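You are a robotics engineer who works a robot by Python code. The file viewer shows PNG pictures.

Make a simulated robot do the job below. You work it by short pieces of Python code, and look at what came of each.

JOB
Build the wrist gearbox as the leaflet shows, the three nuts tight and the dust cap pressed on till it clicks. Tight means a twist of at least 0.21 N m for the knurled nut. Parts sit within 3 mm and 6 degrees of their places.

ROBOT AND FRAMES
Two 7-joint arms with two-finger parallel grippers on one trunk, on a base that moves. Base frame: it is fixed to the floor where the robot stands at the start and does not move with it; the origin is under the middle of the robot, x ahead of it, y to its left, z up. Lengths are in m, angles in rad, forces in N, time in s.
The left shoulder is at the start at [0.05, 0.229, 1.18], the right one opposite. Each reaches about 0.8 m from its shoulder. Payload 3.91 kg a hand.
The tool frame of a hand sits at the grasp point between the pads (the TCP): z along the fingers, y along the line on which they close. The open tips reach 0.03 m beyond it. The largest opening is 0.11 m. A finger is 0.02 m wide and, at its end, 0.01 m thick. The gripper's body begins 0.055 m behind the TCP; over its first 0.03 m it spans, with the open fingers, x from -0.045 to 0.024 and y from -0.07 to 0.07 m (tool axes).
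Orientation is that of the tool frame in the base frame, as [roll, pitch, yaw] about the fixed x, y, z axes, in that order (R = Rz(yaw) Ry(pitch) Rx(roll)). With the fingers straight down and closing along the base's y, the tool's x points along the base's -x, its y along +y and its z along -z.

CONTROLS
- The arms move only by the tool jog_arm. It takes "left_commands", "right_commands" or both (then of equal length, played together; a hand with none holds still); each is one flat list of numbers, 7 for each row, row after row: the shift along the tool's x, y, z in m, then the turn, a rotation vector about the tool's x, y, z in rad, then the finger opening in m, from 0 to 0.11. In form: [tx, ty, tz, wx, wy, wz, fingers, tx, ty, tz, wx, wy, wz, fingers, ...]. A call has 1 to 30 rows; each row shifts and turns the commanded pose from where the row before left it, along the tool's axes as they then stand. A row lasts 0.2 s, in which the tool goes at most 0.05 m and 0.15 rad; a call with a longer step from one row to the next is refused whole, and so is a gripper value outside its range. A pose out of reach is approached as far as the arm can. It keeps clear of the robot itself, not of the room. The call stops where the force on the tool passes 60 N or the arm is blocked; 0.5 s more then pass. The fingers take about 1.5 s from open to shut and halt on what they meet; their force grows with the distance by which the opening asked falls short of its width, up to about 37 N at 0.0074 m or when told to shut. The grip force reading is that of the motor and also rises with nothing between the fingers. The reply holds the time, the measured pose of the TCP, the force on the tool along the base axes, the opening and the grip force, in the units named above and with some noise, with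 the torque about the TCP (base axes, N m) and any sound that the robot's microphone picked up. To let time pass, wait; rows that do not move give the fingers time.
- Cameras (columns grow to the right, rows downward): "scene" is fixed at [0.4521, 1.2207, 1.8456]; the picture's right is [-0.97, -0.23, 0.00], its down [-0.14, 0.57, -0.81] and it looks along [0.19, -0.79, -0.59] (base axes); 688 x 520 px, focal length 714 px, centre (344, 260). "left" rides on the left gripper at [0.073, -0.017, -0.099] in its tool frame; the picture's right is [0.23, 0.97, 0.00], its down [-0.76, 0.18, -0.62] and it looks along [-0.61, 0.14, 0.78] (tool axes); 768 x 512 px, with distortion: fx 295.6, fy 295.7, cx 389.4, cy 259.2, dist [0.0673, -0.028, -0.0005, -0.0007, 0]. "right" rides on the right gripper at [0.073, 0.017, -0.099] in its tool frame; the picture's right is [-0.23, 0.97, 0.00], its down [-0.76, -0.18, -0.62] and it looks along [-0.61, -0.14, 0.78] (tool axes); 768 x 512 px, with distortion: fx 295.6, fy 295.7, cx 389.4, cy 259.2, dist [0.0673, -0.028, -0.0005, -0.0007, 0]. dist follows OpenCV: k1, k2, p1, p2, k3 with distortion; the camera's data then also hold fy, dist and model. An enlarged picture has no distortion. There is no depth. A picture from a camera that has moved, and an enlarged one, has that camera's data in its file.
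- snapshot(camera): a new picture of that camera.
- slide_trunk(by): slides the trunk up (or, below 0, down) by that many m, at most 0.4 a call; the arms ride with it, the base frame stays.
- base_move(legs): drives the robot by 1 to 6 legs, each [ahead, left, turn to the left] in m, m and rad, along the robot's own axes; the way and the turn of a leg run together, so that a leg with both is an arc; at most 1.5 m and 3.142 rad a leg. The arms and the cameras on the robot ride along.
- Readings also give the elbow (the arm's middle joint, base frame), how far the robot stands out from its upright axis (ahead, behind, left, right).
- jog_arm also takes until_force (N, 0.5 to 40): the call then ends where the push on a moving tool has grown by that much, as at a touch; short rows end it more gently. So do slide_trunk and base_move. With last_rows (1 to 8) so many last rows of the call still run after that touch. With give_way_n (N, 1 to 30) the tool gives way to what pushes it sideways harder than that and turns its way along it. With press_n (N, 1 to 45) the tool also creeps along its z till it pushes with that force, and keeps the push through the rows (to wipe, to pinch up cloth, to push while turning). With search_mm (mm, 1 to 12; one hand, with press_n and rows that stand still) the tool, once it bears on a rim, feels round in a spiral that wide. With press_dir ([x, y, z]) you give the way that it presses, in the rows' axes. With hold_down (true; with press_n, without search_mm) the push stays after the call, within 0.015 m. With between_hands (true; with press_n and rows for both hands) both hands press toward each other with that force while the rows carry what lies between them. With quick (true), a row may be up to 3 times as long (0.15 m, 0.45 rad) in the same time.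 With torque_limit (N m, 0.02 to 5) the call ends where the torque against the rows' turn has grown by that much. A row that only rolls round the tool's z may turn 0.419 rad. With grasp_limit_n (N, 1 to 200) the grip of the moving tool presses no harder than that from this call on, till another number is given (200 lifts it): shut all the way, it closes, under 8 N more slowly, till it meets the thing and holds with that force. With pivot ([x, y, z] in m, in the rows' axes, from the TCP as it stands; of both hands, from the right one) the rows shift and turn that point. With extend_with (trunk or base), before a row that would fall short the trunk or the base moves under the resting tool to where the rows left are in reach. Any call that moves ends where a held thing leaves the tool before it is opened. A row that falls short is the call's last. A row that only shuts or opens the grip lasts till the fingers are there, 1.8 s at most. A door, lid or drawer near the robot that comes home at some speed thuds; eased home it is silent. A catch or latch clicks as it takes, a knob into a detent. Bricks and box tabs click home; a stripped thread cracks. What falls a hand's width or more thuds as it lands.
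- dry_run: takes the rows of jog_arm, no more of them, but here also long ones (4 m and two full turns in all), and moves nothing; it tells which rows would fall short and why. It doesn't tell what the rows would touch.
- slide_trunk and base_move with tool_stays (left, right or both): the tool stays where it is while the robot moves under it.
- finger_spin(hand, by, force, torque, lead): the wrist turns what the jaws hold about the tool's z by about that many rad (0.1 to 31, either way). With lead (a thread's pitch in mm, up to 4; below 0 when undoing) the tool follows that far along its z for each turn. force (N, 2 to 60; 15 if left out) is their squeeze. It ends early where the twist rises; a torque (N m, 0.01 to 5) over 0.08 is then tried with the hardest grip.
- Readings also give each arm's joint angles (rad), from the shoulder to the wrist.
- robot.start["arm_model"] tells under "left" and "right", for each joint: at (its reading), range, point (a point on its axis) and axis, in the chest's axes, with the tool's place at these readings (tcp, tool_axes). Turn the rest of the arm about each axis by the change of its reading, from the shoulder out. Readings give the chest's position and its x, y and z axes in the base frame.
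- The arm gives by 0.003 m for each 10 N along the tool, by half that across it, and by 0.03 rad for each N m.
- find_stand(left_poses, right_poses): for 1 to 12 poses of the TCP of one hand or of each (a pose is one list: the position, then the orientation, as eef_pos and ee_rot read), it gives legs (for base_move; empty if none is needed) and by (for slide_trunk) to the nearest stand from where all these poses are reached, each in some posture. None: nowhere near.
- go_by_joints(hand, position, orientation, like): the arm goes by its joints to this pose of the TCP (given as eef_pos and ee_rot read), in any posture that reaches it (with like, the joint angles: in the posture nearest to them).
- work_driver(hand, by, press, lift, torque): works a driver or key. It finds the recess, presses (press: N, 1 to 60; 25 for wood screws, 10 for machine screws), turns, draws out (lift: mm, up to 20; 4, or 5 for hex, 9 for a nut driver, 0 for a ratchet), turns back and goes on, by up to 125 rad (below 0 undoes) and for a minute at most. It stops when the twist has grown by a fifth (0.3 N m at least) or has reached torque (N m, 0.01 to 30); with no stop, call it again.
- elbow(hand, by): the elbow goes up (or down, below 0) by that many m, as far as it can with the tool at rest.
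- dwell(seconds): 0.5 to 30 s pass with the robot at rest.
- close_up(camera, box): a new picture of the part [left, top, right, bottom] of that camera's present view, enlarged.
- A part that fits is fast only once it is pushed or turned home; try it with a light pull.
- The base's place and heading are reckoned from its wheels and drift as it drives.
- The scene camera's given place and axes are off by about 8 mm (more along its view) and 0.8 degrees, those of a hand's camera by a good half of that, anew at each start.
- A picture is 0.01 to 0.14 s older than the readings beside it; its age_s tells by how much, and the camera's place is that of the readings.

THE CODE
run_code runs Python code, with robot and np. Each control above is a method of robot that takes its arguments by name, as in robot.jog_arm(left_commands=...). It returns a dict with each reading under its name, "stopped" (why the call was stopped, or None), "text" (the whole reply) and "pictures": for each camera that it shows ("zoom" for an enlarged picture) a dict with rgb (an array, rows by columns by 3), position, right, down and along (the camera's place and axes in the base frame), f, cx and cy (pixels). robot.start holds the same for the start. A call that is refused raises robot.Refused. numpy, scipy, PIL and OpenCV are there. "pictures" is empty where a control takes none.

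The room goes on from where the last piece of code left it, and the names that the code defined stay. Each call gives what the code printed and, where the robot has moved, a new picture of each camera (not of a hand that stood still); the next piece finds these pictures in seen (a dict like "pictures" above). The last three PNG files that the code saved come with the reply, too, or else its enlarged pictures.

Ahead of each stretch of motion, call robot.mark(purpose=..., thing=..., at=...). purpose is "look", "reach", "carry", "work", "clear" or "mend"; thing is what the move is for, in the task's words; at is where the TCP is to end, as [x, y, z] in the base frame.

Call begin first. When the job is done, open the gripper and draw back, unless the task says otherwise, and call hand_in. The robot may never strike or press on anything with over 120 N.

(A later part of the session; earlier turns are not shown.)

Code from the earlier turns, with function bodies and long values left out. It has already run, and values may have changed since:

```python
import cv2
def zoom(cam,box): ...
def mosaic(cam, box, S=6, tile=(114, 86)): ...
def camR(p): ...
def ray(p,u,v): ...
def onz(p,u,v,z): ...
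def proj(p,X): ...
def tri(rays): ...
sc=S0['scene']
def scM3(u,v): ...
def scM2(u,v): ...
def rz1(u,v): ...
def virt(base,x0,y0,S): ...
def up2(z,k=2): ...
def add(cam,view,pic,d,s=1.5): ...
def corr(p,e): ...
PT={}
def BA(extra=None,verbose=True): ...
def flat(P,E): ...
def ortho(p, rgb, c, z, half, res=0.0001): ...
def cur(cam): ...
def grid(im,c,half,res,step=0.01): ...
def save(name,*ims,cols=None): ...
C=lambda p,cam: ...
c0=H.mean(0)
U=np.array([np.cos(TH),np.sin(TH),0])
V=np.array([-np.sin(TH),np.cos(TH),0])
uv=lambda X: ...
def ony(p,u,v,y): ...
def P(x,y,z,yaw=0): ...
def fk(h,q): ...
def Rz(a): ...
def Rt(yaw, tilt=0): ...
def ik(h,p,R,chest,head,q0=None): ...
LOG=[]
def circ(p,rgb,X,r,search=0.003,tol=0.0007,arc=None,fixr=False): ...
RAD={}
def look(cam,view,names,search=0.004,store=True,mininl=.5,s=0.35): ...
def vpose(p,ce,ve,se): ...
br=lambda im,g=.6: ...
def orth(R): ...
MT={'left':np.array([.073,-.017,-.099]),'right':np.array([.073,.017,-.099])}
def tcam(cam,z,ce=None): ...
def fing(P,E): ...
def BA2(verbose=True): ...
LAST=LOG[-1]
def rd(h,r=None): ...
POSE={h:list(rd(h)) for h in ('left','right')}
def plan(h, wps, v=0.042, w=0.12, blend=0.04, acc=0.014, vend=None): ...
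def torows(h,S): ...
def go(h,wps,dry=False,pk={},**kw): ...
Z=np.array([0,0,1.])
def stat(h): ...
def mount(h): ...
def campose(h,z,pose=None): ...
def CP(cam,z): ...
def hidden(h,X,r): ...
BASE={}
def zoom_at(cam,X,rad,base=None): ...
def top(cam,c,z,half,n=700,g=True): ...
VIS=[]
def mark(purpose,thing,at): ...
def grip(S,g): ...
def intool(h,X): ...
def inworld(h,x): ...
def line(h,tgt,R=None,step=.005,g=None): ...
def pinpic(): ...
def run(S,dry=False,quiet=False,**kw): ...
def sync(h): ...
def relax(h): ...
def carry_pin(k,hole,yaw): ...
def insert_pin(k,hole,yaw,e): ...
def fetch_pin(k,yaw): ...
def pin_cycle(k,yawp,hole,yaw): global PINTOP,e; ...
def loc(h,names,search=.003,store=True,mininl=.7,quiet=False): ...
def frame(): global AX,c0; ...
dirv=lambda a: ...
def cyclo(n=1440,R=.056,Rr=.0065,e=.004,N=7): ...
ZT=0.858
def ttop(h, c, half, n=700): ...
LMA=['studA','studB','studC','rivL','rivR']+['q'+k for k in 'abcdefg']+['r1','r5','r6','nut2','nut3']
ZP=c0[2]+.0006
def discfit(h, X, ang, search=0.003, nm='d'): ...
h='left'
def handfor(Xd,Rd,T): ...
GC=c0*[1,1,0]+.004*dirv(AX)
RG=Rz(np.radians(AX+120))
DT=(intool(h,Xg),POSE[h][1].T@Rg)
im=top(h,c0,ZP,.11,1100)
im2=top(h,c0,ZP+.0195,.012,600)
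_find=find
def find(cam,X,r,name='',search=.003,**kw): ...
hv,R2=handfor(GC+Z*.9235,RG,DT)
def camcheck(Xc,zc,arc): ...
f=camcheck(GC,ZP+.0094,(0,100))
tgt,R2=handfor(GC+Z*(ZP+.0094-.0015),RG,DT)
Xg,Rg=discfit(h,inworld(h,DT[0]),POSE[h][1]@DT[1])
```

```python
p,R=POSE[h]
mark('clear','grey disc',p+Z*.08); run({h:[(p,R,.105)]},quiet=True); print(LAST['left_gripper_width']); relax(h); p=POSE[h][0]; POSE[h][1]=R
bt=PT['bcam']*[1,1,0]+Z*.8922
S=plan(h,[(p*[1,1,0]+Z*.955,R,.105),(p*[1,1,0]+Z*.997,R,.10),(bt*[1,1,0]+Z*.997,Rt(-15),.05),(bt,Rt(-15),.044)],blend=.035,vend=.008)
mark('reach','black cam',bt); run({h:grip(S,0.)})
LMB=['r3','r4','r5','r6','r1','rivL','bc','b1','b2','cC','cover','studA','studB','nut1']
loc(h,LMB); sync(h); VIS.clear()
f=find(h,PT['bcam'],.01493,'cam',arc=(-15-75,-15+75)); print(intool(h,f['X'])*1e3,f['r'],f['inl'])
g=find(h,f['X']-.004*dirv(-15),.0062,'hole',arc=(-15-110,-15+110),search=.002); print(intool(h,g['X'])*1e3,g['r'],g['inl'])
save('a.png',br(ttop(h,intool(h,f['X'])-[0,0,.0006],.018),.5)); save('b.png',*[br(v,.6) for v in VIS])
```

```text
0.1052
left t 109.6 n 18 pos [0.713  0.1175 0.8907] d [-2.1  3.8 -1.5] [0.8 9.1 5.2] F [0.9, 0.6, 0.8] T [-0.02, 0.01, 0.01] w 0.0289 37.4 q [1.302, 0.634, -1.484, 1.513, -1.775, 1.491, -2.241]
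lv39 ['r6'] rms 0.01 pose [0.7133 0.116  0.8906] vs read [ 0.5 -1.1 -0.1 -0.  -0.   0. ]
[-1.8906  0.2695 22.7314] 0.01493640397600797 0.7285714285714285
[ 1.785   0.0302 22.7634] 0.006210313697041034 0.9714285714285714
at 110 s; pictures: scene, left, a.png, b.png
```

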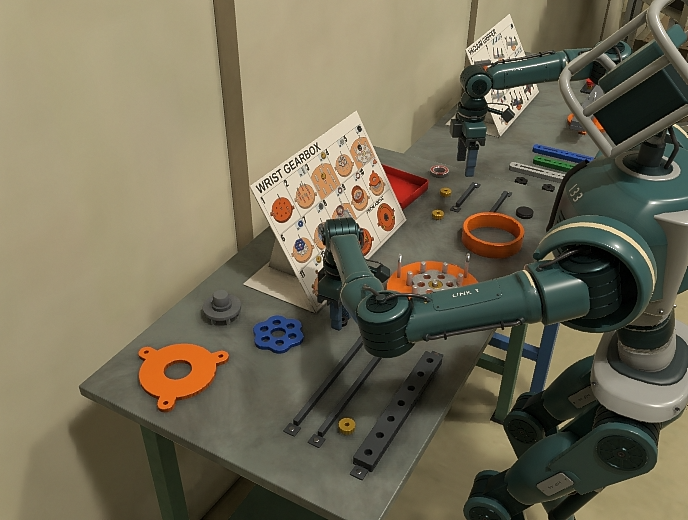

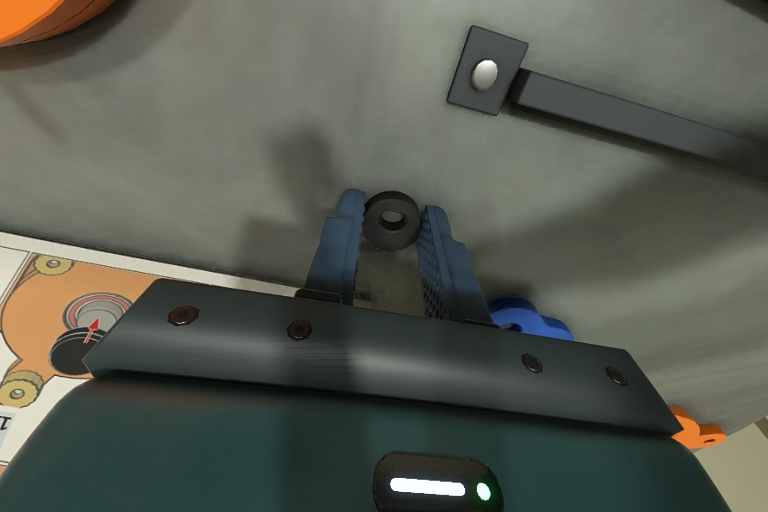

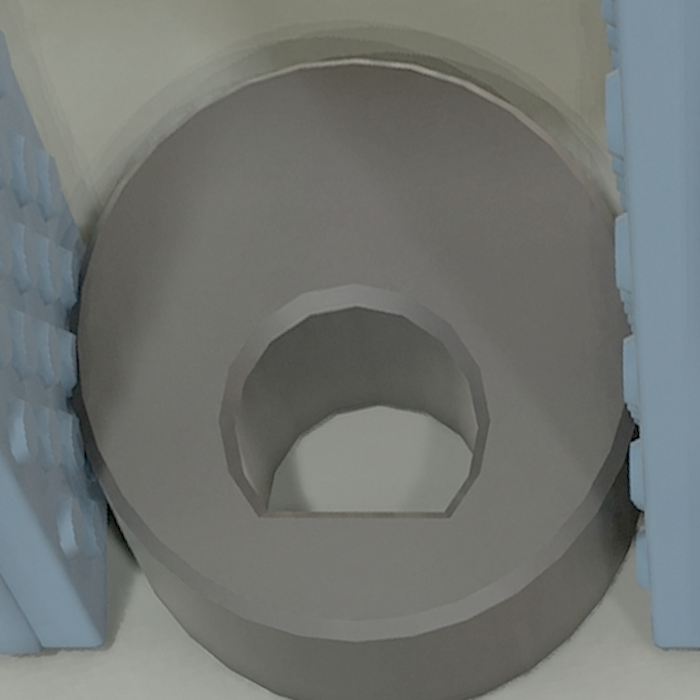

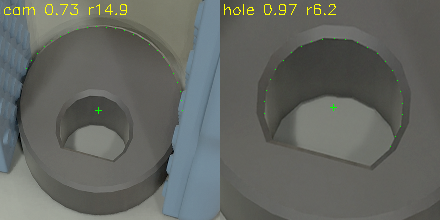

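```python
HOLE=intool(h,g['X']); p,R=POSE[h]; R2=Rt(AX+180); LMA=[n for n in LMA]
hv=c0*[1,1,0]+Z*(.8997+.006+.0095)-R2@HOLE
S=plan(h,[(p*[1,1,0]+Z*.997,R,None),(hv*[1,1,0]+Z*.997,R2,None),(hv,R2,None)],blend=.04,vend=.008)
mark('carry','black cam',hv); run({h:S})
loc(h,LMA); sync(h)
g=find(h,inworld(h,HOLE),.0062,'hole',arc=(AX+180-110,AX+180+110),search=.001); print(intool(h,g['X'])*1e3,g['r'],g['inl'],(g['X']-c0)*1e3)
f=camcheck(GC,ZP+.0094,(AX-80,AX+80))
save('a.png',br(zoom('left',[300,110,480,260])['rgb'],.7)); save('b.png',*VIS,cols=6)
```

```text
left t 114.0 n 20 pos [ 0.5408 -0.014   0.9371] d [ 1.3  1.  -0.9] [-0.6 -5.7 -0.4] F [0.6, -0.4, -0.4] T [-0.02, 0.01, 0.02] w 0.0289 36.7 q [1.33, 0.305, -1.48, 1.854, -1.792, 1.653, -0.042]
drop qa [-0.9252 -0.8082]
lv40 ['studA', 'studC', 'qc', 'qe', 'qf'] rms 0.15 pose [ 0.5412 -0.016   0.9379] vs read [-0.2 -1.4  0.4 -0.3  0.1 -0.3]
[ 1.7427  0.031  22.7635] 0.006213857432549263 0.9857142857142858 [ 1.7607 -1.0091 35.4247]
cam [-1.0041 -0.3911] 0.5142857142857142
at 114 s; pictures: scene, left, a.png, b.png
```

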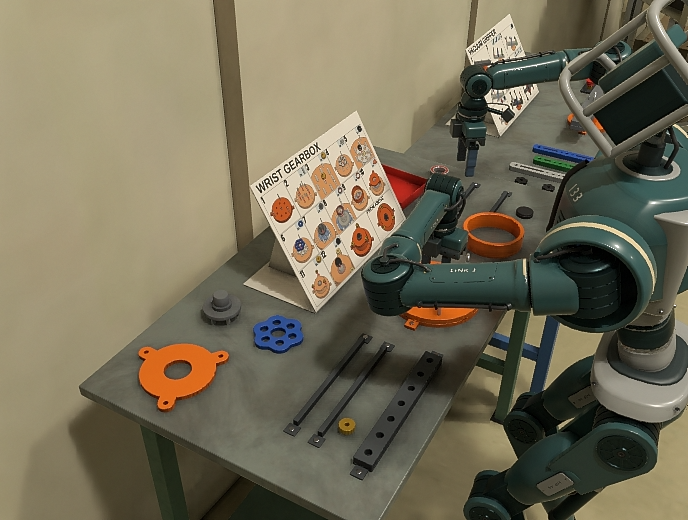

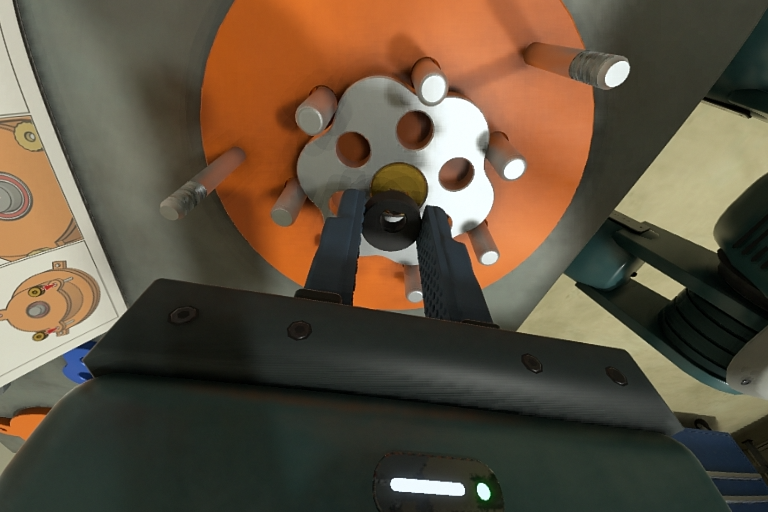

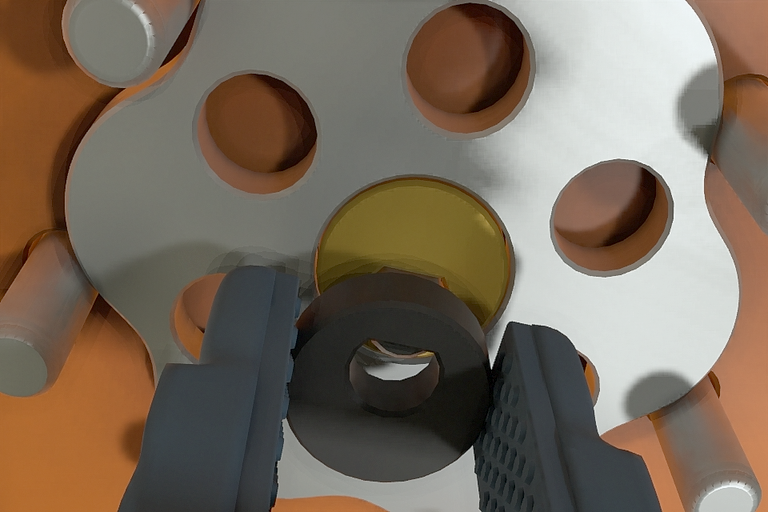

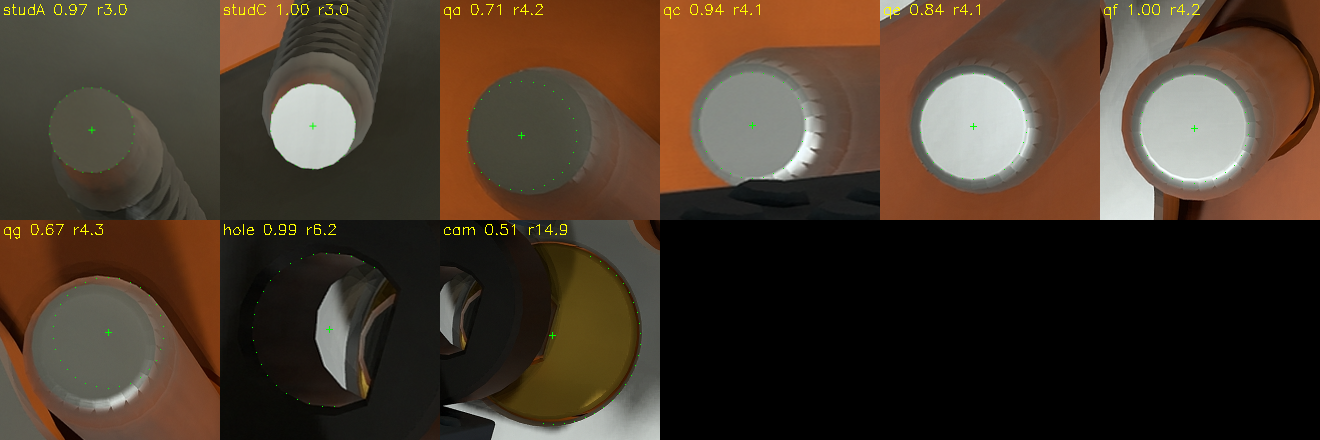

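```python
a=c0*[1,1,0]+Z*(.8997+.0025+.0095)-R2@HOLE; tgt=a*[1,1,0]+Z*(ZP+.010+.0094+HOLE[2]-.002)
mark('carry','black cam',tgt)
p=POSE[h][0]
run({h:[((a+p*[0,0,1])-a*[0,0,.5]-p*[0,0,.5],R2,0.),(a,R2,0.)]+[(a+(tgt-a)*t,R2,0.) for t in np.linspace(0,1,5)[1:]]},until_force=9)
loc(h,LMA); print('cam bottom over plate',(inworld(h,HOLE)[2]-.0094-ZP)*1e3,(inworld(h,HOLE)-c0)*1e3)
save('a.png',br(zoom('left',[300,110,480,260])['rgb'],.7))
```

```text
left t 115.5 n 6 pos [ 0.539  -0.014   0.9231] d [-0.5  1.   2.7] [ 7.9 -1.6  1.6] F [2.2, 2.3, 7.3] T [-0.01, -0.05, 0.0] w 0.0289 37.1 q [1.306, 0.305, -1.501, 1.843, -1.815, 1.632, -0.047]
drop qa [-0.4316 -0.8228]
lv41 ['studA', 'studC', 'qe', 'qf'] rms 0.14 pose [ 0.5393 -0.0154  0.923 ] vs read [ 0.3 -1.1 -0.  -0.2  0.3 -0.9]
cam bottom over plate 10.593307276543396 [-0.2712 -0.3267 20.5933]
at 116 s; pictures: scene, left, a.png
```

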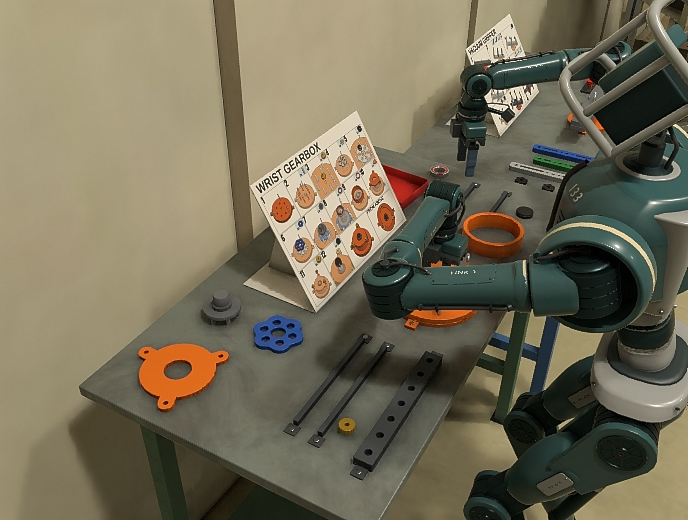

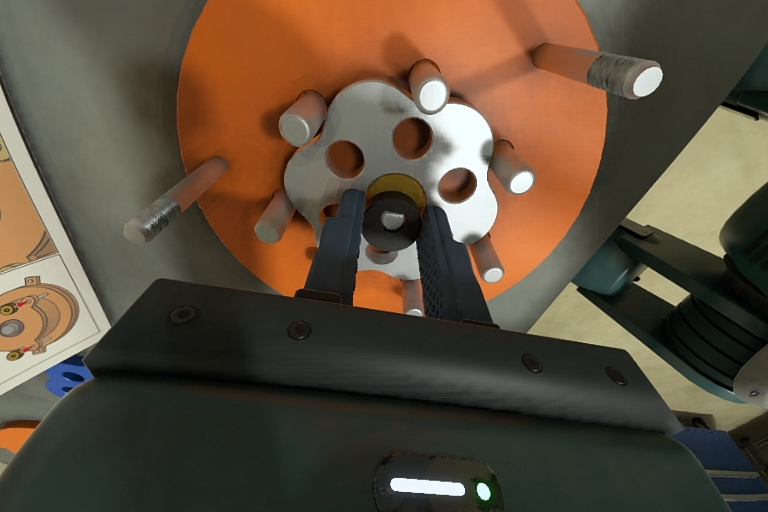

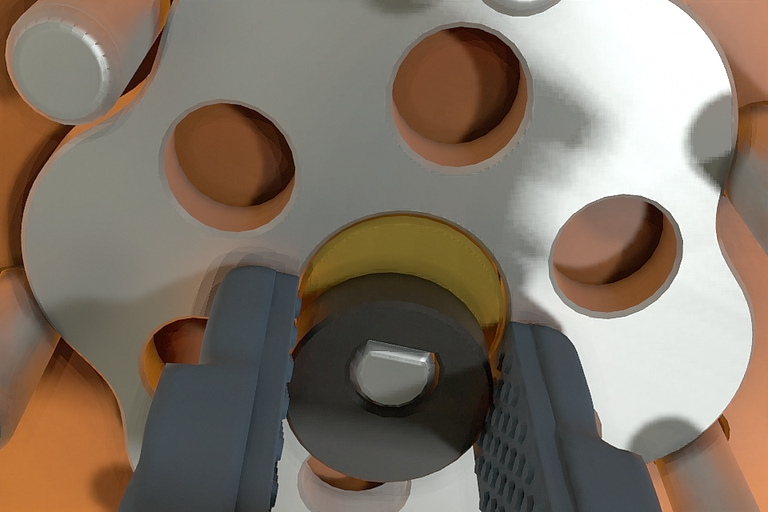

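```python
s0=C(sc,'scene'); vM=C(virt(sc,245,105,6),'scene')
fl=uv(onz(vM,428,1245,ZT+.002)); fr=uv(onz(vM,968,692,ZT+.002)); o,d=ray(vM,28,488); tl=uv(o+d*(fl[1]-o@V)/(d@V)); print('leaflet FL',fl,'FR',fr,'TL',tl)
YB=53.35; bh=PT['bc']*[1,1,0]-.016*dirv(YB)+Z*.912; print('tcp',uv(bh),'cam',uv(bh-Z*.02+Rt(YB)@MT['left']))
p,R=POSE[h]
mark('clear','black cam',p+Z*.08); run({h:[(p,R,.042)]},quiet=True); relax(h); p=POSE[h][0]; POSE[h][1]=R
S=plan(h,[(p*[1,1,0]+Z*.997,R,.044),(np.array([.70,.17,.997]),Rt(YB+5),.09),(bh*[1,1,0]+Z*.97,Rt(YB),.11),(bh,Rt(YB),.11)],blend=.04,vend=.009)
mark('reach','blue disc',bh); run({h:S})
LMB=['r3','r4','r5','r6','bc','b1','b2','cB','cC','cover']
loc(h,LMB); sync(h); VIS.clear()
Xb,Rb=discfit(h,PT['bc'],-6.65)
save('a.png',br(zoom('left',[230,90,560,310])['rgb'],.8))
```

```text
leaflet FL [0.7153 0.3064 0.86  ] FR [ 0.7046 -0.1146  0.86  ] TL [0.8645 0.3064 1.1233]
tcp [0.7396 0.391  0.912 ] cam [0.7298 0.3167 0.991 ]
left t 120.2 n 15 pos [0.8174 0.1726 0.9094] d [-1.3  0.6 -2.6] [ 0.5  4.1 -1.5] F [0.8, 0.0, 0.2] T [0.0, -0.01, -0.01] w 0.1094 0.0 q [1.34, 0.569, -1.396, 1.051, -1.761, 1.522, -1.463]
lv42 ['bc', 'b1', 'b2'] rms 0.06 pose [0.8172 0.1709 0.91  ] vs read [ 0.3 -0.7  0.5  0.  -0.  -0.1]
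d n 7 rms 0.06 centre [0.8282 0.1849 0.8676] ang -6.95 normal [-0.13 -0.08] in tool [-17.93  -0.66  42.34]
at 120 s; pictures: scene, left, a.png
```

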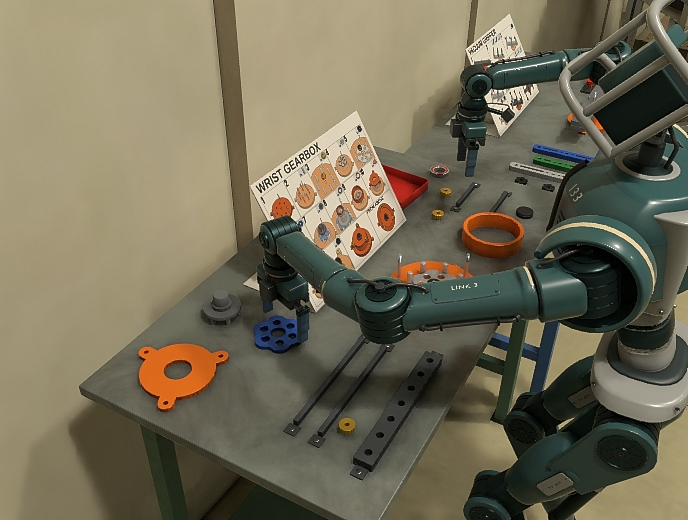

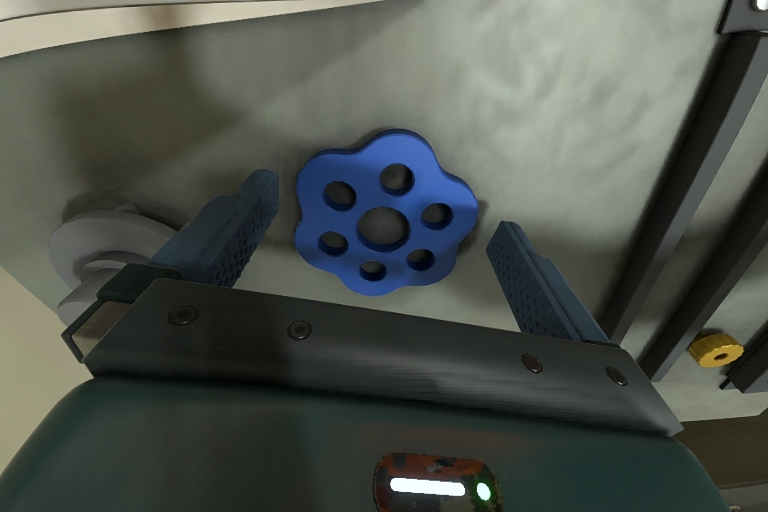

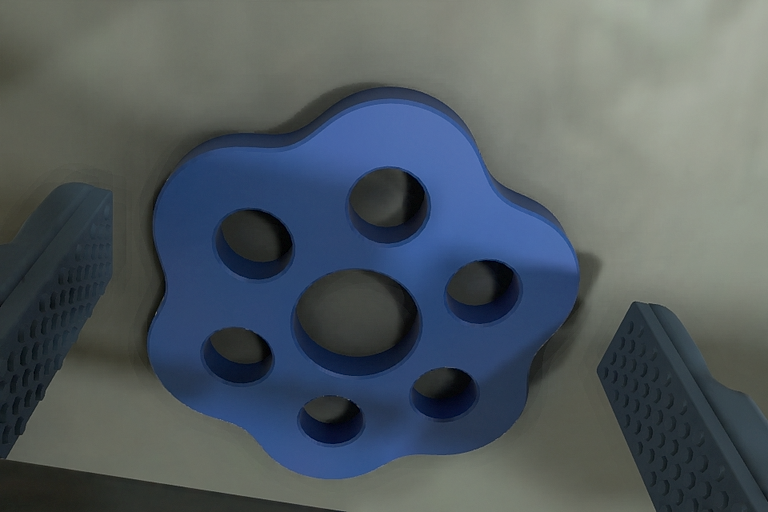

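```python
YB=60-6.95; R2=Rt(YB); bt=Xb*[1,1,0]-.016*dirv(YB)+Z*.8911
mark('reach','blue disc',bt); run({h:grip(plan(h,[(bt,R2,.11)],acc=.006,vend=.004),0.)})
VIS.clear(); loc(h,['r3','r4','r5','r6','cB','cC','cover']); sync(h)
Xb,Rb=discfit(h,Xb,-6.95); DT=(intool(h,Xb),POSE[h][1].T@Rb)
save('a.png',br(zoom('left',[230,90,560,310])['rgb'],.8))
```

```text
left t 122.3 n 5 pos [0.8183 0.1736 0.8908] d [-0.3  1.5 -0.3] [-0.2 -0.3  4.7] F [0.2, -1.0, -0.1] T [0.15, 0.1, -0.01] w 0.0977 36.3 q [1.312, 0.56, -1.403, 1.026, -1.772, 1.482, -1.477]
lv43 [] rms 0.00 pose [0.8187 0.1734 0.8913] vs read [0. 0. 0. 0. 0. 0.]
d n 7 rms 0.09 centre [0.8279 0.1856 0.8679] ang -7.09 normal [-0.15 -0.06] in tool [-15.27   0.03  23.35]
at 122 s; pictures: scene, left, a.png
```

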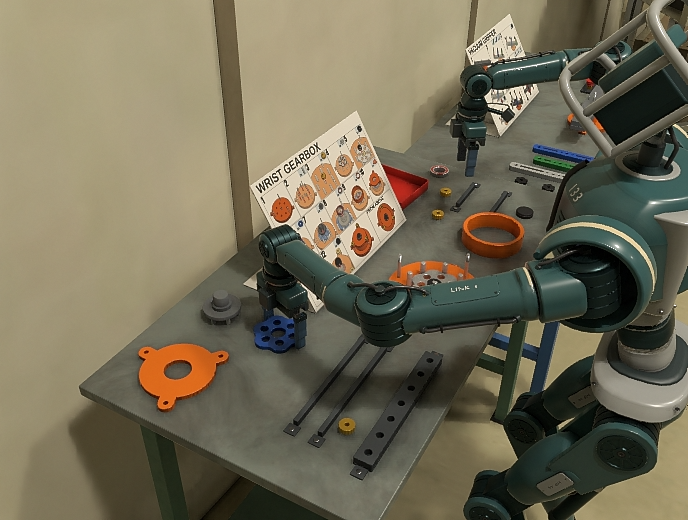

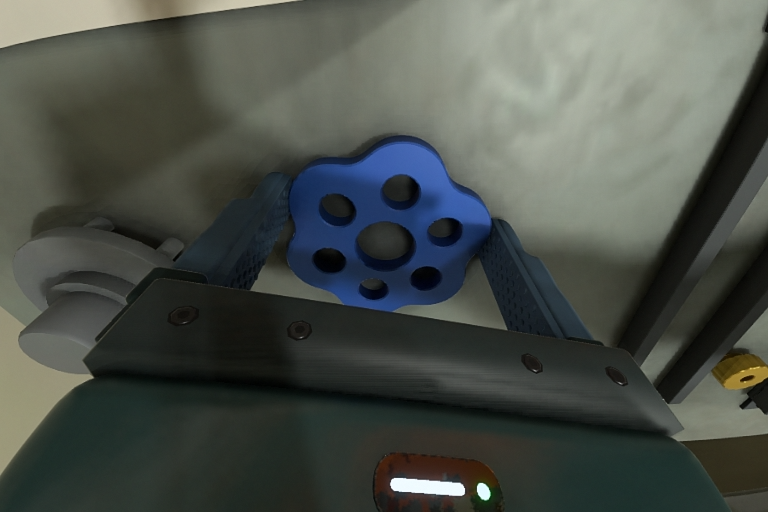

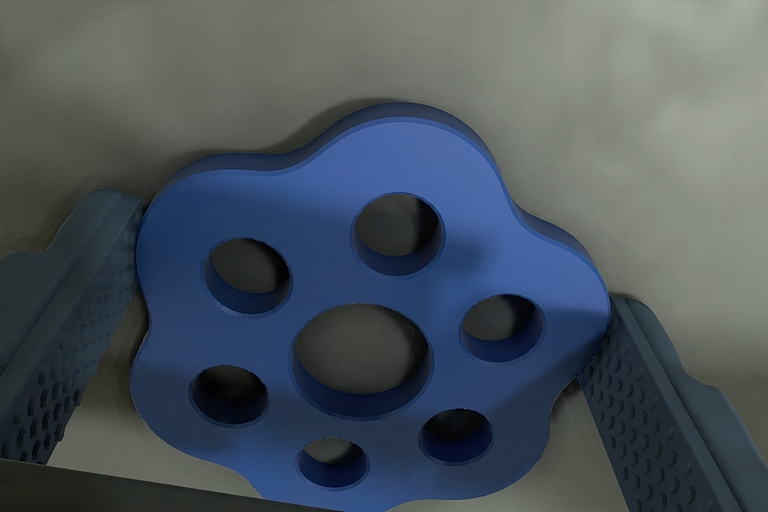

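```python
zfl=zoom('left',[5,200,200,385]); qfl=campose('left',zfl)
BC=c0*[1,1,0]-.004*dirv(AX); RB=Rz(np.radians(AX+120))
hv,R2=handfor(BC+Z*.926,RB,DT); p,R=POSE[h]
S=plan(h,[(p*[1,1,0]+Z*1.0+[-.02,.01,0],R,None),(hv*[1,1,0]+Z*1.0,R2,None),(hv,R2,None)],blend=.035,v=.038,acc=.011,vend=.008)
mark('carry','blue disc',hv); run({h:S})
loc(h,['studA','studC','qe','qf','qg']); sync(h)
Xb,Rb=discfit(h,inworld(h,DT[0]),POSE[h][1]@DT[1]); DT=(intool(h,Xb),POSE[h][1].T@Rb); print((Xb-BC)*1e3)
save('b.png',*VIS,cols=7); save('a.png',br(zoom('left',[230,40,600,300])['rgb'],.8),br(zfl['rgb'],.7))
```

```text
left t 126.1 n 17 pos [ 0.5363 -0.0274  0.9486] d [ 0.2  0.1 -0.8] [-7.2  0.9 -4.8] F [-1.5, -0.9, -3.7] T [-0.04, -0.02, 0.0] w 0.0977 37.3 q [1.333, 0.267, -1.449, 1.831, -1.777, 1.676, -0.031]
lv44 ['studC', 'qe', 'qf'] rms 0.15 pose [ 0.5362 -0.0282  0.9489] vs read [ 0.4 -0.9  0.2 -0.2 -0.  -0.1]
d n 7 rms 0.09 centre [ 0.5403 -0.0138  0.9254] ang 13.63 normal [0.22 0.55] in tool [-15.19   0.03  23.37]
[  0.1622  -0.9556 925.3603]
at 126 s; pictures: scene, left, b.png, a.png
```

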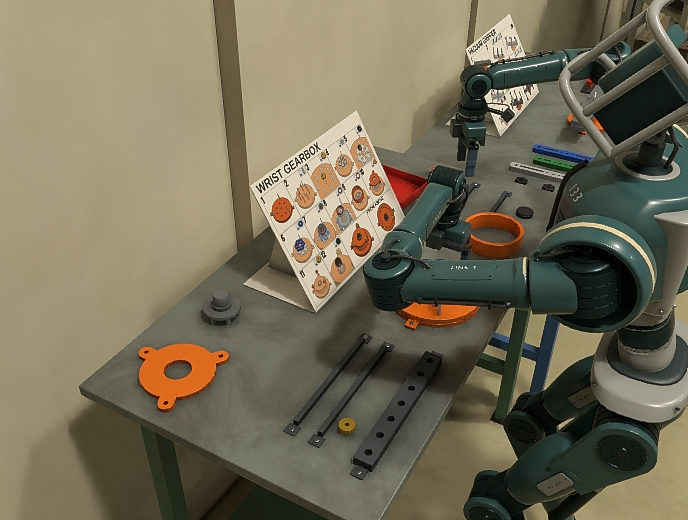

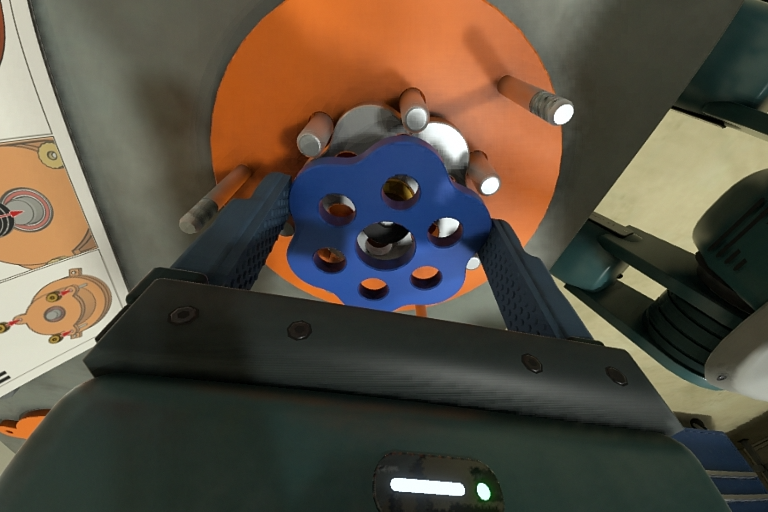

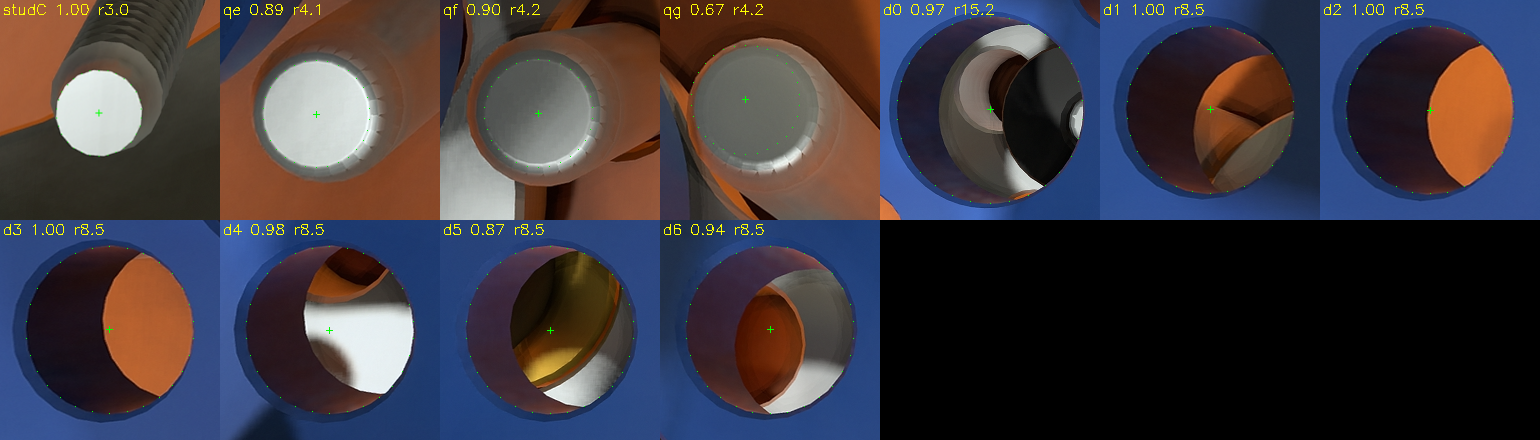

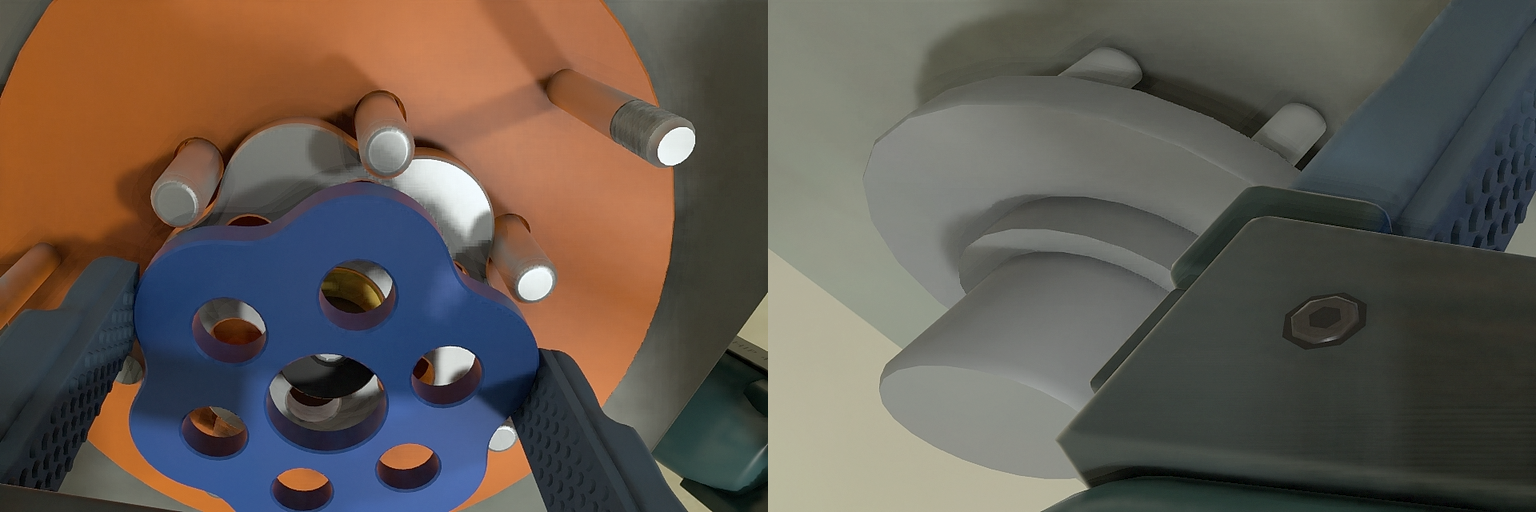

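```python
a,R2=handfor(BC+Z*.9240,RB,DT); tgt,_=handfor(BC+Z*(ZP+.0194-.0015),RB,DT)
S=[(a,R2,0.),(a-Z*.001,R2,0.)]+[(a+(tgt-a)*t,R2,0.) for t in np.linspace(0,1,8)[1:]]
mark('carry','blue disc',tgt); run({h:S},until_force=8)
loc(h,['studA','studC','qe','qf','qg','qd','qc'])
Xb,Rb=discfit(h,inworld(h,DT[0]),POSE[h][1]@DT[1]); print((Xb-BC-Z*(ZP+.0194))*1e3)
save('a.png',br(zoom('left',[230,40,600,320])['rgb'],.8))
```

```text
left t 128.4 n 9 pos [ 0.5352 -0.0259  0.9231] d [-0.8  1.6  1.6] [ 6.7 -0.9  4.1] F [1.0, -1.8, -1.6] T [0.05, -0.12, -0.05] w 0.0977 36.9 q [1.299, 0.262, -1.494, 1.812, -1.826, 1.648, -0.03]
lv45 ['studC', 'qe', 'qf'] rms 0.11 pose [ 0.536  -0.0277  0.9233] vs read [ 1.2 -1.4 -0.1 -0.1 -0.   0. ]
d n 7 rms 0.25 centre [ 0.5401 -0.0128  0.8999] ang 14.15 normal [-0.03 -0.07] in tool [-15.24   0.03  23.49]
[0.0049 0.0189 0.2207]
at 128 s; pictures: scene, left, a.png
```

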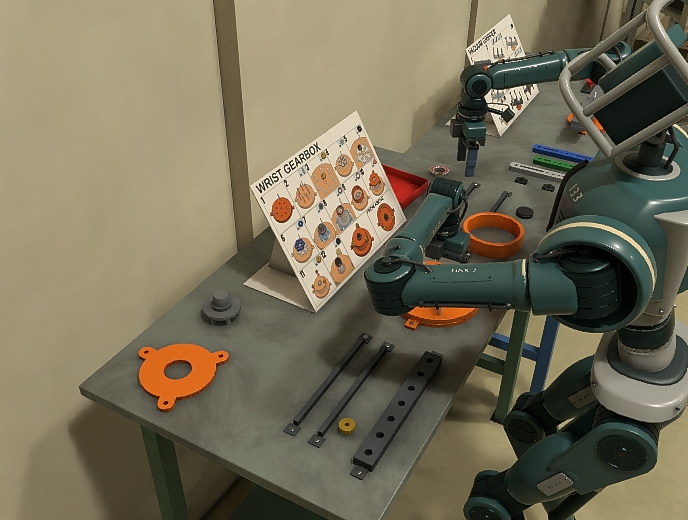

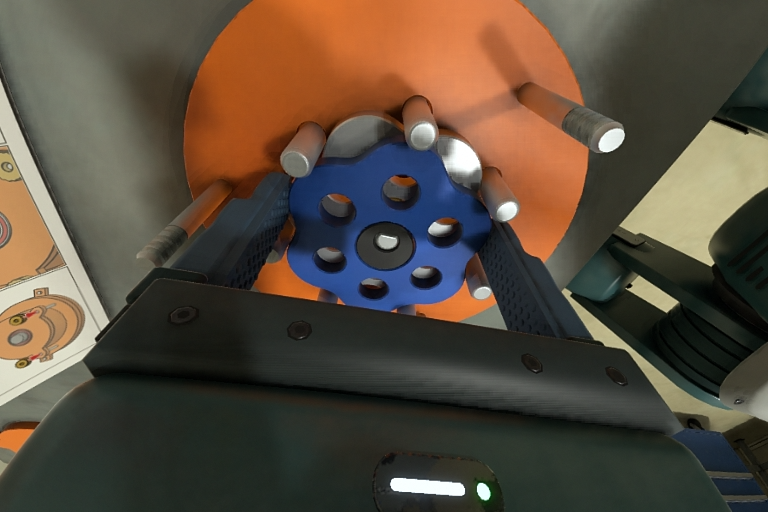

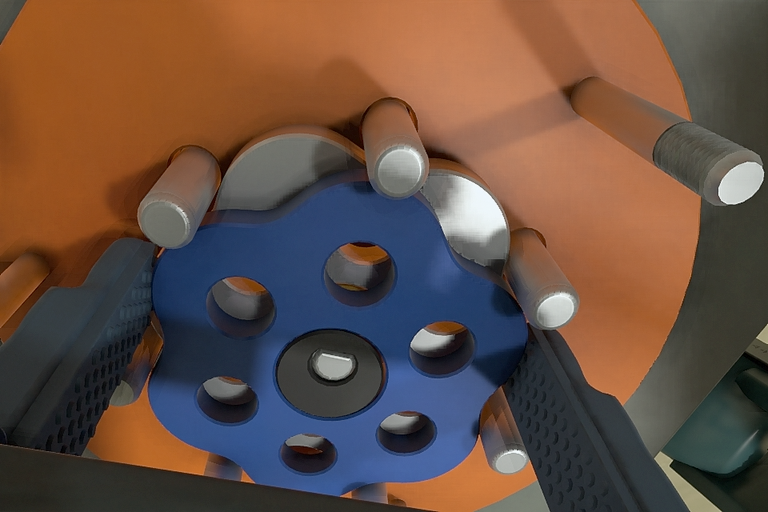

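```python
zp=zoom('scene',[500,300,688,520]); qp=C(zp,'scene'); im=zp['rgb'].copy()
ch=np.array(LAST['chest position']); print(ch,uv(ch))
for rr,zz,col in ((.12,.85,(255,0,0)),(.17,.85,(0,255,0))):
    pts=np.array([ch*[1,1,0]+rr*dirv(a)+Z*zz for a in range(0,360,6)])
    for u_ in proj(qp,pts): cv2.circle(im,(int(u_[0]),int(u_[1])),1,col,-1)
# flange
VIS.clear()
zf=zoom_at('scene',(0.96,0.15,.885),.055); qf=C(zf,'scene')
for zz in (.884,.886,.888):
    f=find('scene',[.959,.152,zz],.0395,'pl',search=.006,tol=.001); print('plate',zz,f['X'],f['r'],f['inl'])
for zz in (.919,.921,.923):
    f=find('scene',[.959,.152,zz],.0158,'top',search=.006); print('top',zz,f['X'],f['r'],f['inl'])
save('a.png',im,br(zf['rgb'],.7)); save('b.png',*VIS)
save('c.png',br(ortho(qfl,zfl['rgb'],(.959,.152),.8595,.05,.1/700),.7),br(top('scene',(.959,.152),.8595,.05,700),.6))
```

```text
[0.177  0.0844 1.1775] [0.1469 0.1299 1.1775]
plate 0.884 [0.9615 0.15   0.884 ] 0.03949934326697139 0.6444444444444445
plate 0.886 [0.9604 0.1523 0.886 ] 0.03939070089244665 0.5111111111111111
plate 0.888 [0.9592 0.1546 0.888 ] 0.039282450173682114 0.6555555555555556
top 0.919 [0.9585 0.1567 0.919 ] 0.015698242307593577 0.4888888888888889
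top 0.921 [0.9572 0.1569 0.921 ] 0.01574274370937698 0.45555555555555555
top 0.923 [0.957  0.1585 0.923 ] 0.015590034460963033 0.3
at 128 s; pictures: a.png, b.png, c.png
```

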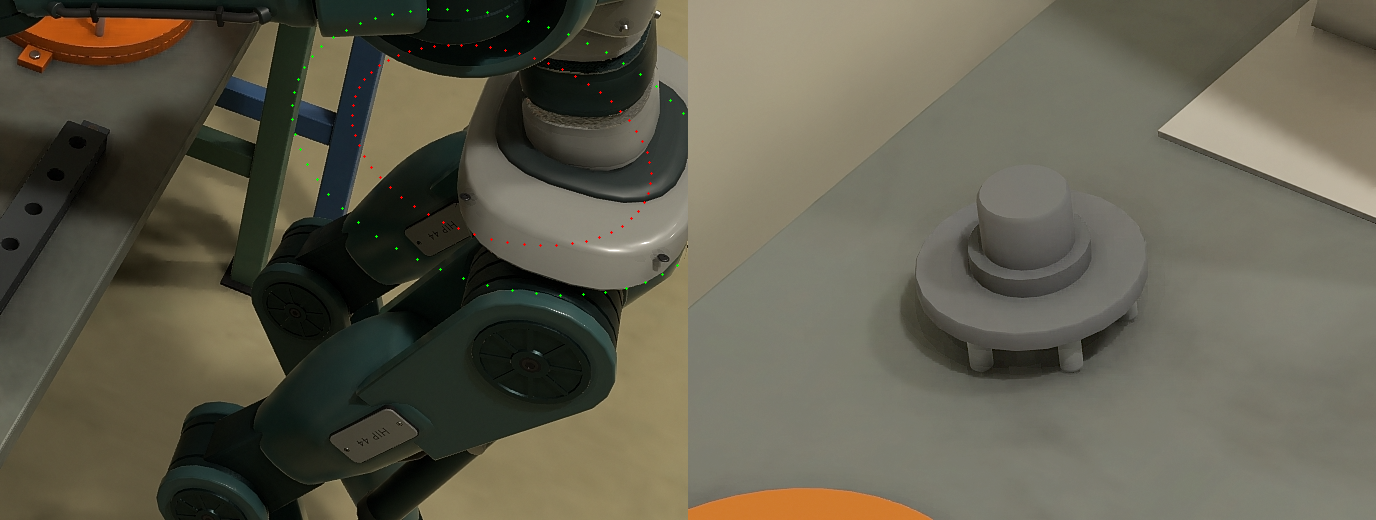

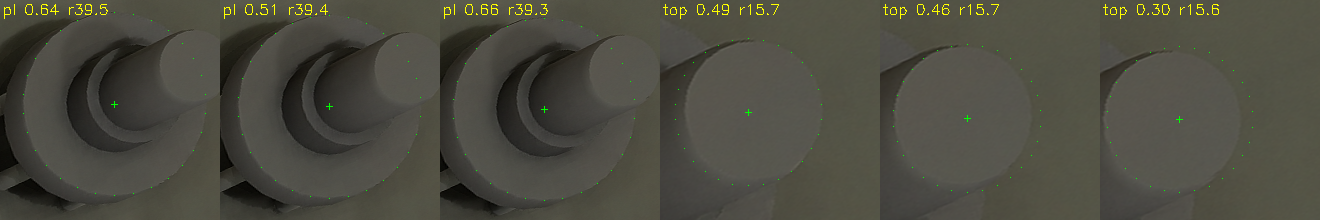

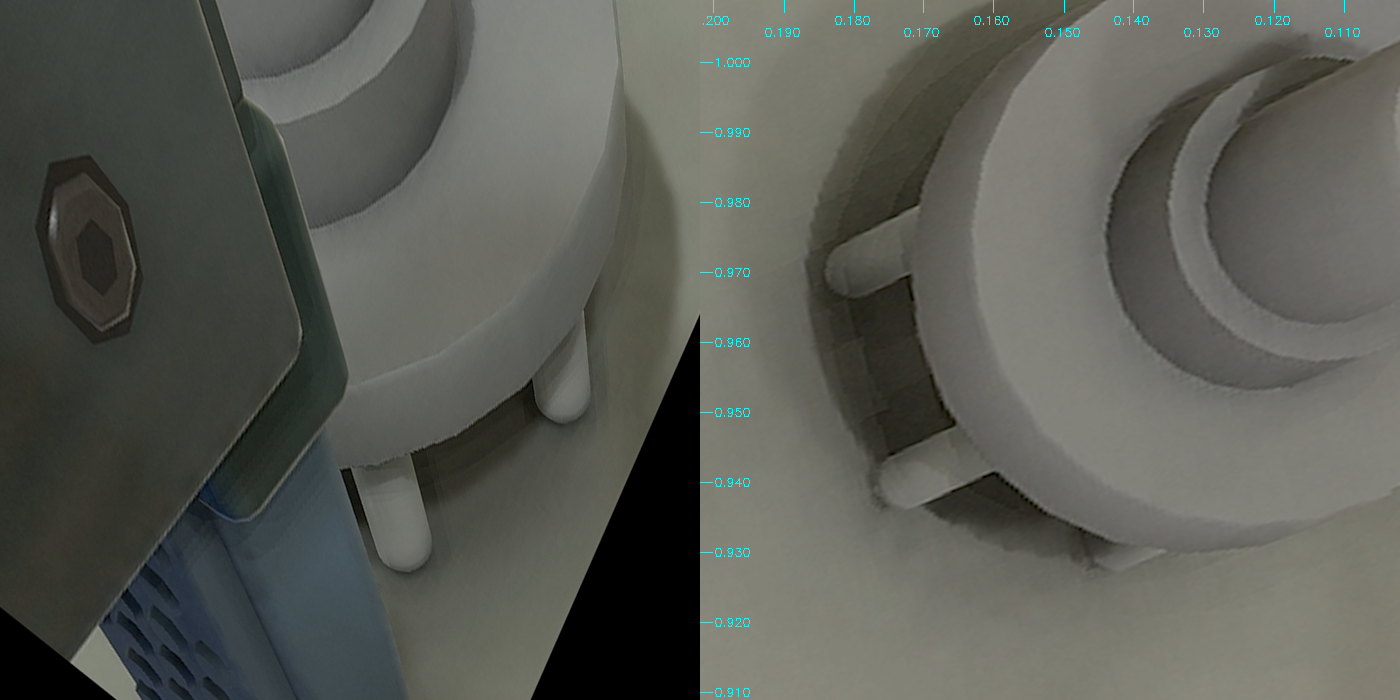

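```python
ch=np.array(LAST['chest position'])+.065*U
key=[('left','flange15',(.9605,.152,.93),-16,15),('left','flange10',(.9605,.152,.93),-16,10),('left','flange15 up',(.95,.155,1.01),-16,15),('left','fl_place',(.539,-.017,.95),-16,15),('left','fl_place76',(.539,-.017,.95),-76,15),
('left','cover',(.918,.278,.891),39,0),('left','cover up',(.90,.278,1.0),39,0),('left','coverC',(.48,-.077,.95),44,0),('left','coverB',(.52,.064,.95),-76,0),('left','nut1',(.637,.391,.892),-16,0),('left','studB',(.518,.066,.96),-16,0),
('right','bearing',(.597,-.57,.89),0,0),('right','mid',(.539,-.017,.94),40,0),('right','studA',(.621,-.04,.96),40,0),('right','studC',(.478,-.076,.96),40,0),('right','ring',(.432,-.33,.91),0,0),('right','cap',(.356,-.406,.895),0,0),('right','nut3',(.565,-.45,.895),0,0)]
for hh,n,p,yw,tl in key:
    q,e_=ik(hh,p,Rt(yw,tl),ch,np.radians(-16)); el=Rz(np.radians(-16))@fk(hh,q)[2][3]+ch
    print('  ',hh[0],n,round(e_,1),np.round(q,2),np.round(uv(el),2))
p,R=POSE['left']; pre=.755*U+.412*V+Z*.975
S=plan('left',[(p*[1,1,0]+Z*.96,R,.105),(p*[1,1,0]+Z*1.0,R,.10),(.62*U+.40*V+Z*1.0,Rt(5,10),.07),(pre,Rt(-16,15),.06)],blend=.04)
run({'left':S},dry=True)
```

```text
l flange15 0.0 [ 1.39  0.48 -1.4   0.81 -1.83  1.28 -2.81] [0.54 0.49 1.13]
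   l flange10 0.0 [ 1.42  0.4  -1.41  0.64 -1.78  1.35 -2.9 ] [0.55 0.46 1.14]
   l flange15 up 0.0 [ 1.51  0.55 -1.37  0.94 -1.81  1.43 -2.76] [0.54 0.5  1.17]
   l fl_place 0.0 [ 1.21  0.25 -1.45  2.2  -2.1   1.87 -1.31] [0.55 0.42 1.07]
   l fl_place76 0.0 [ 1.27  0.43 -1.47  2.24 -1.97  1.52 -2.42] [0.54 0.47 1.09]
   l cover 0.0 [ 1.32  0.68 -1.37  0.82 -1.74  1.46 -2.05] [0.51 0.54 1.12]
   l cover up 0.0 [ 1.48  0.79 -1.34  1.04 -1.71  1.68 -1.95] [0.49 0.57 1.16]
   l coverC 0.0 [ 1.14 -0.   -1.38  1.95 -1.92  1.9  -0.24] [0.54 0.34 1.05]
   l coverB 0.0 [ 1.3   0.54 -1.48  2.35 -1.77  1.7  -2.39] [0.53 0.5  1.11]
   l nut1 0.0 [ 1.33  1.69 -1.69  2.16 -1.75  1.25 -2.65] [0.25 0.67 1.18]
   l studB 0.0 [ 1.27  0.53 -1.41  2.37 -1.75  1.76 -1.34] [0.53 0.5  1.1 ]
   r bearing 0.0 [ 1.35  1.02 -1.54  0.98  1.56 -1.38 -0.32] [ 0.44 -0.35  1.14]
   r mid 0.0 [ 1.46  0.28 -1.63  2.05  1.43 -1.54  0.79] [ 0.56 -0.17  1.14]
   r studA 0.0 [ 1.5   0.28 -1.58  1.77  1.5  -1.56  0.52] [ 0.56 -0.16  1.16]
   r studC 0.0 [ 1.45  0.52 -1.58  2.35  1.45 -1.6   0.85] [ 0.54 -0.24  1.14]
   r ring 0.0 [ 1.36  1.51 -1.67  2.34  1.34 -1.36  0.58] [ 0.3  -0.41  1.17]
   r cap 0.0 [ 1.36  1.86 -1.77  2.29  1.34 -1.24  0.19] [ 0.19 -0.4   1.19]
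   r nut3 0.0 [ 1.36  1.19 -1.58  1.61  1.48 -1.36  0.15] [ 0.39 -0.38  1.15]
19 every row is in reach
at 128 s; pictures: scene
```

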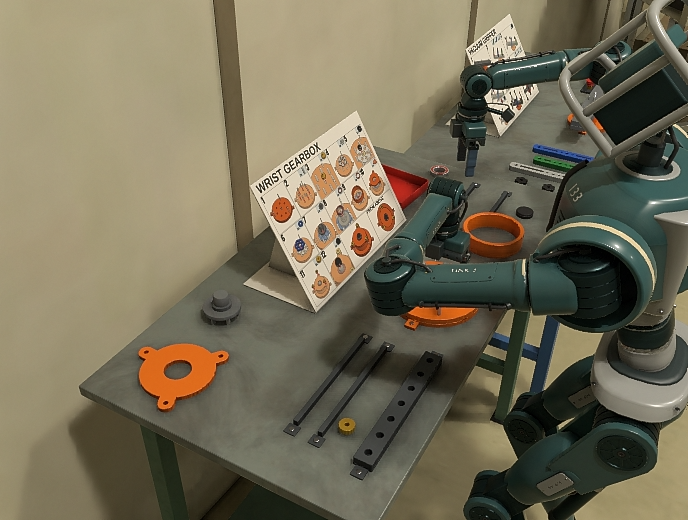

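```python
h='left'; p,R=POSE[h]
mark('clear','blue disc',p+Z*.08); run({h:[(p,R,.105)]},quiet=True); relax(h); p=POSE[h][0]; POSE[h][1]=R
pre=.755*U+.412*V+Z*.975
S=plan(h,[(p*[1,1,0]+Z*.96,R,.105),(p*[1,1,0]+Z*1.0,R,.10),(.62*U+.40*V+Z*1.0,Rt(8,10),.07),(pre,Rt(-10,15),.06)],blend=.04)
mark('reach','flange',pre+.065*U); run({h:S})
loc(h,['r3','r4','r6','cB','cC','cA','cover']); loc('right',['rivR','nut2','nut3','studA','studC','bearing'])
BA2(False)
r=robot.base_move(legs=[[0.065,0,0]]); LAST=r; LOG.append(r); BASE.clear(); VIS.clear(); print(r['text'])
for hh in POSE: POSE[hh]=list(rd(hh)); sync(hh)
```

```text
left t 133.1 n 18 pos [0.837  0.1912 0.9736] d [-2.3  3.3 -1.4] [-1.5  6.1  0.3] F [-0.5, -0.8, 0.2] T [-0.01, 0.01, 0.0] w 0.0604 0.0 q [1.466, 0.735, -1.468, 1.295, -1.812, 1.379, -2.464]
lv46 ['cB', 'cC'] rms 0.02 pose [0.8376 0.191  0.9744] vs read [ 0.3 -0.6  0.3 -0.  -0.1 -0. ]
drop nut3 [1.347  0.6771]
rv47 ['nut2', 'bearing'] rms 0.06 pose [ 0.5157 -0.3615  1.0308] vs read [-3.6 -1.9  2.9 -0.1  0.2 -3.1]
clock: 134.3
left_eef_pos: [0.9019, 0.1728, 0.974]
left_ee_rot: [-3.14, 0.259, 2.969]
left_contact_force: [0.1, -0.7, 0.4]
left_wrist_torque: [-0.01, 0.02, 0.04]
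left_gripper_width: 0.0604
left_finger_force: 0.0
left_joint angles: [1.466, 0.737, -1.468, 1.297, -1.815, 1.375, -2.463]
left_elbow: [0.6377, 0.3909, 1.1574]
right_eef_pos: [0.582, -0.377, 1.0273]
right_ee_rot: [3.136, 0.007, -2.797]
right_contact_force: [-0.1, -0.6, -0.1]
right_wrist_torque: [-0.03, -0.02, 0.01]
right_gripper_width: 0.0698
right_finger_force: 0.1
right_joint angles: [2.129, 1.058, -2.175, 1.78, 1.813, -1.412, -0.005]
right_elbow: [0.2955, -0.459, 1.2594]
trunk travel left (down, up): [-0.4, 0.103]
robot x, y, heading: [0.2371, 0.0703, -0.281]
stands out: [0.636, 0.295, 0.486, 0.562]
chest position: [0.2407, 0.0662, 1.1806]
chest axes: [[0.961, -0.2766, -0.0004], [0.2766, 0.961, 0.0], [0.0004, -0.0001, 1.0]]
at 134 s; pictures: scene, right, left, 799_zoom.png, 800_zoom.png, 801_zoom.png
```

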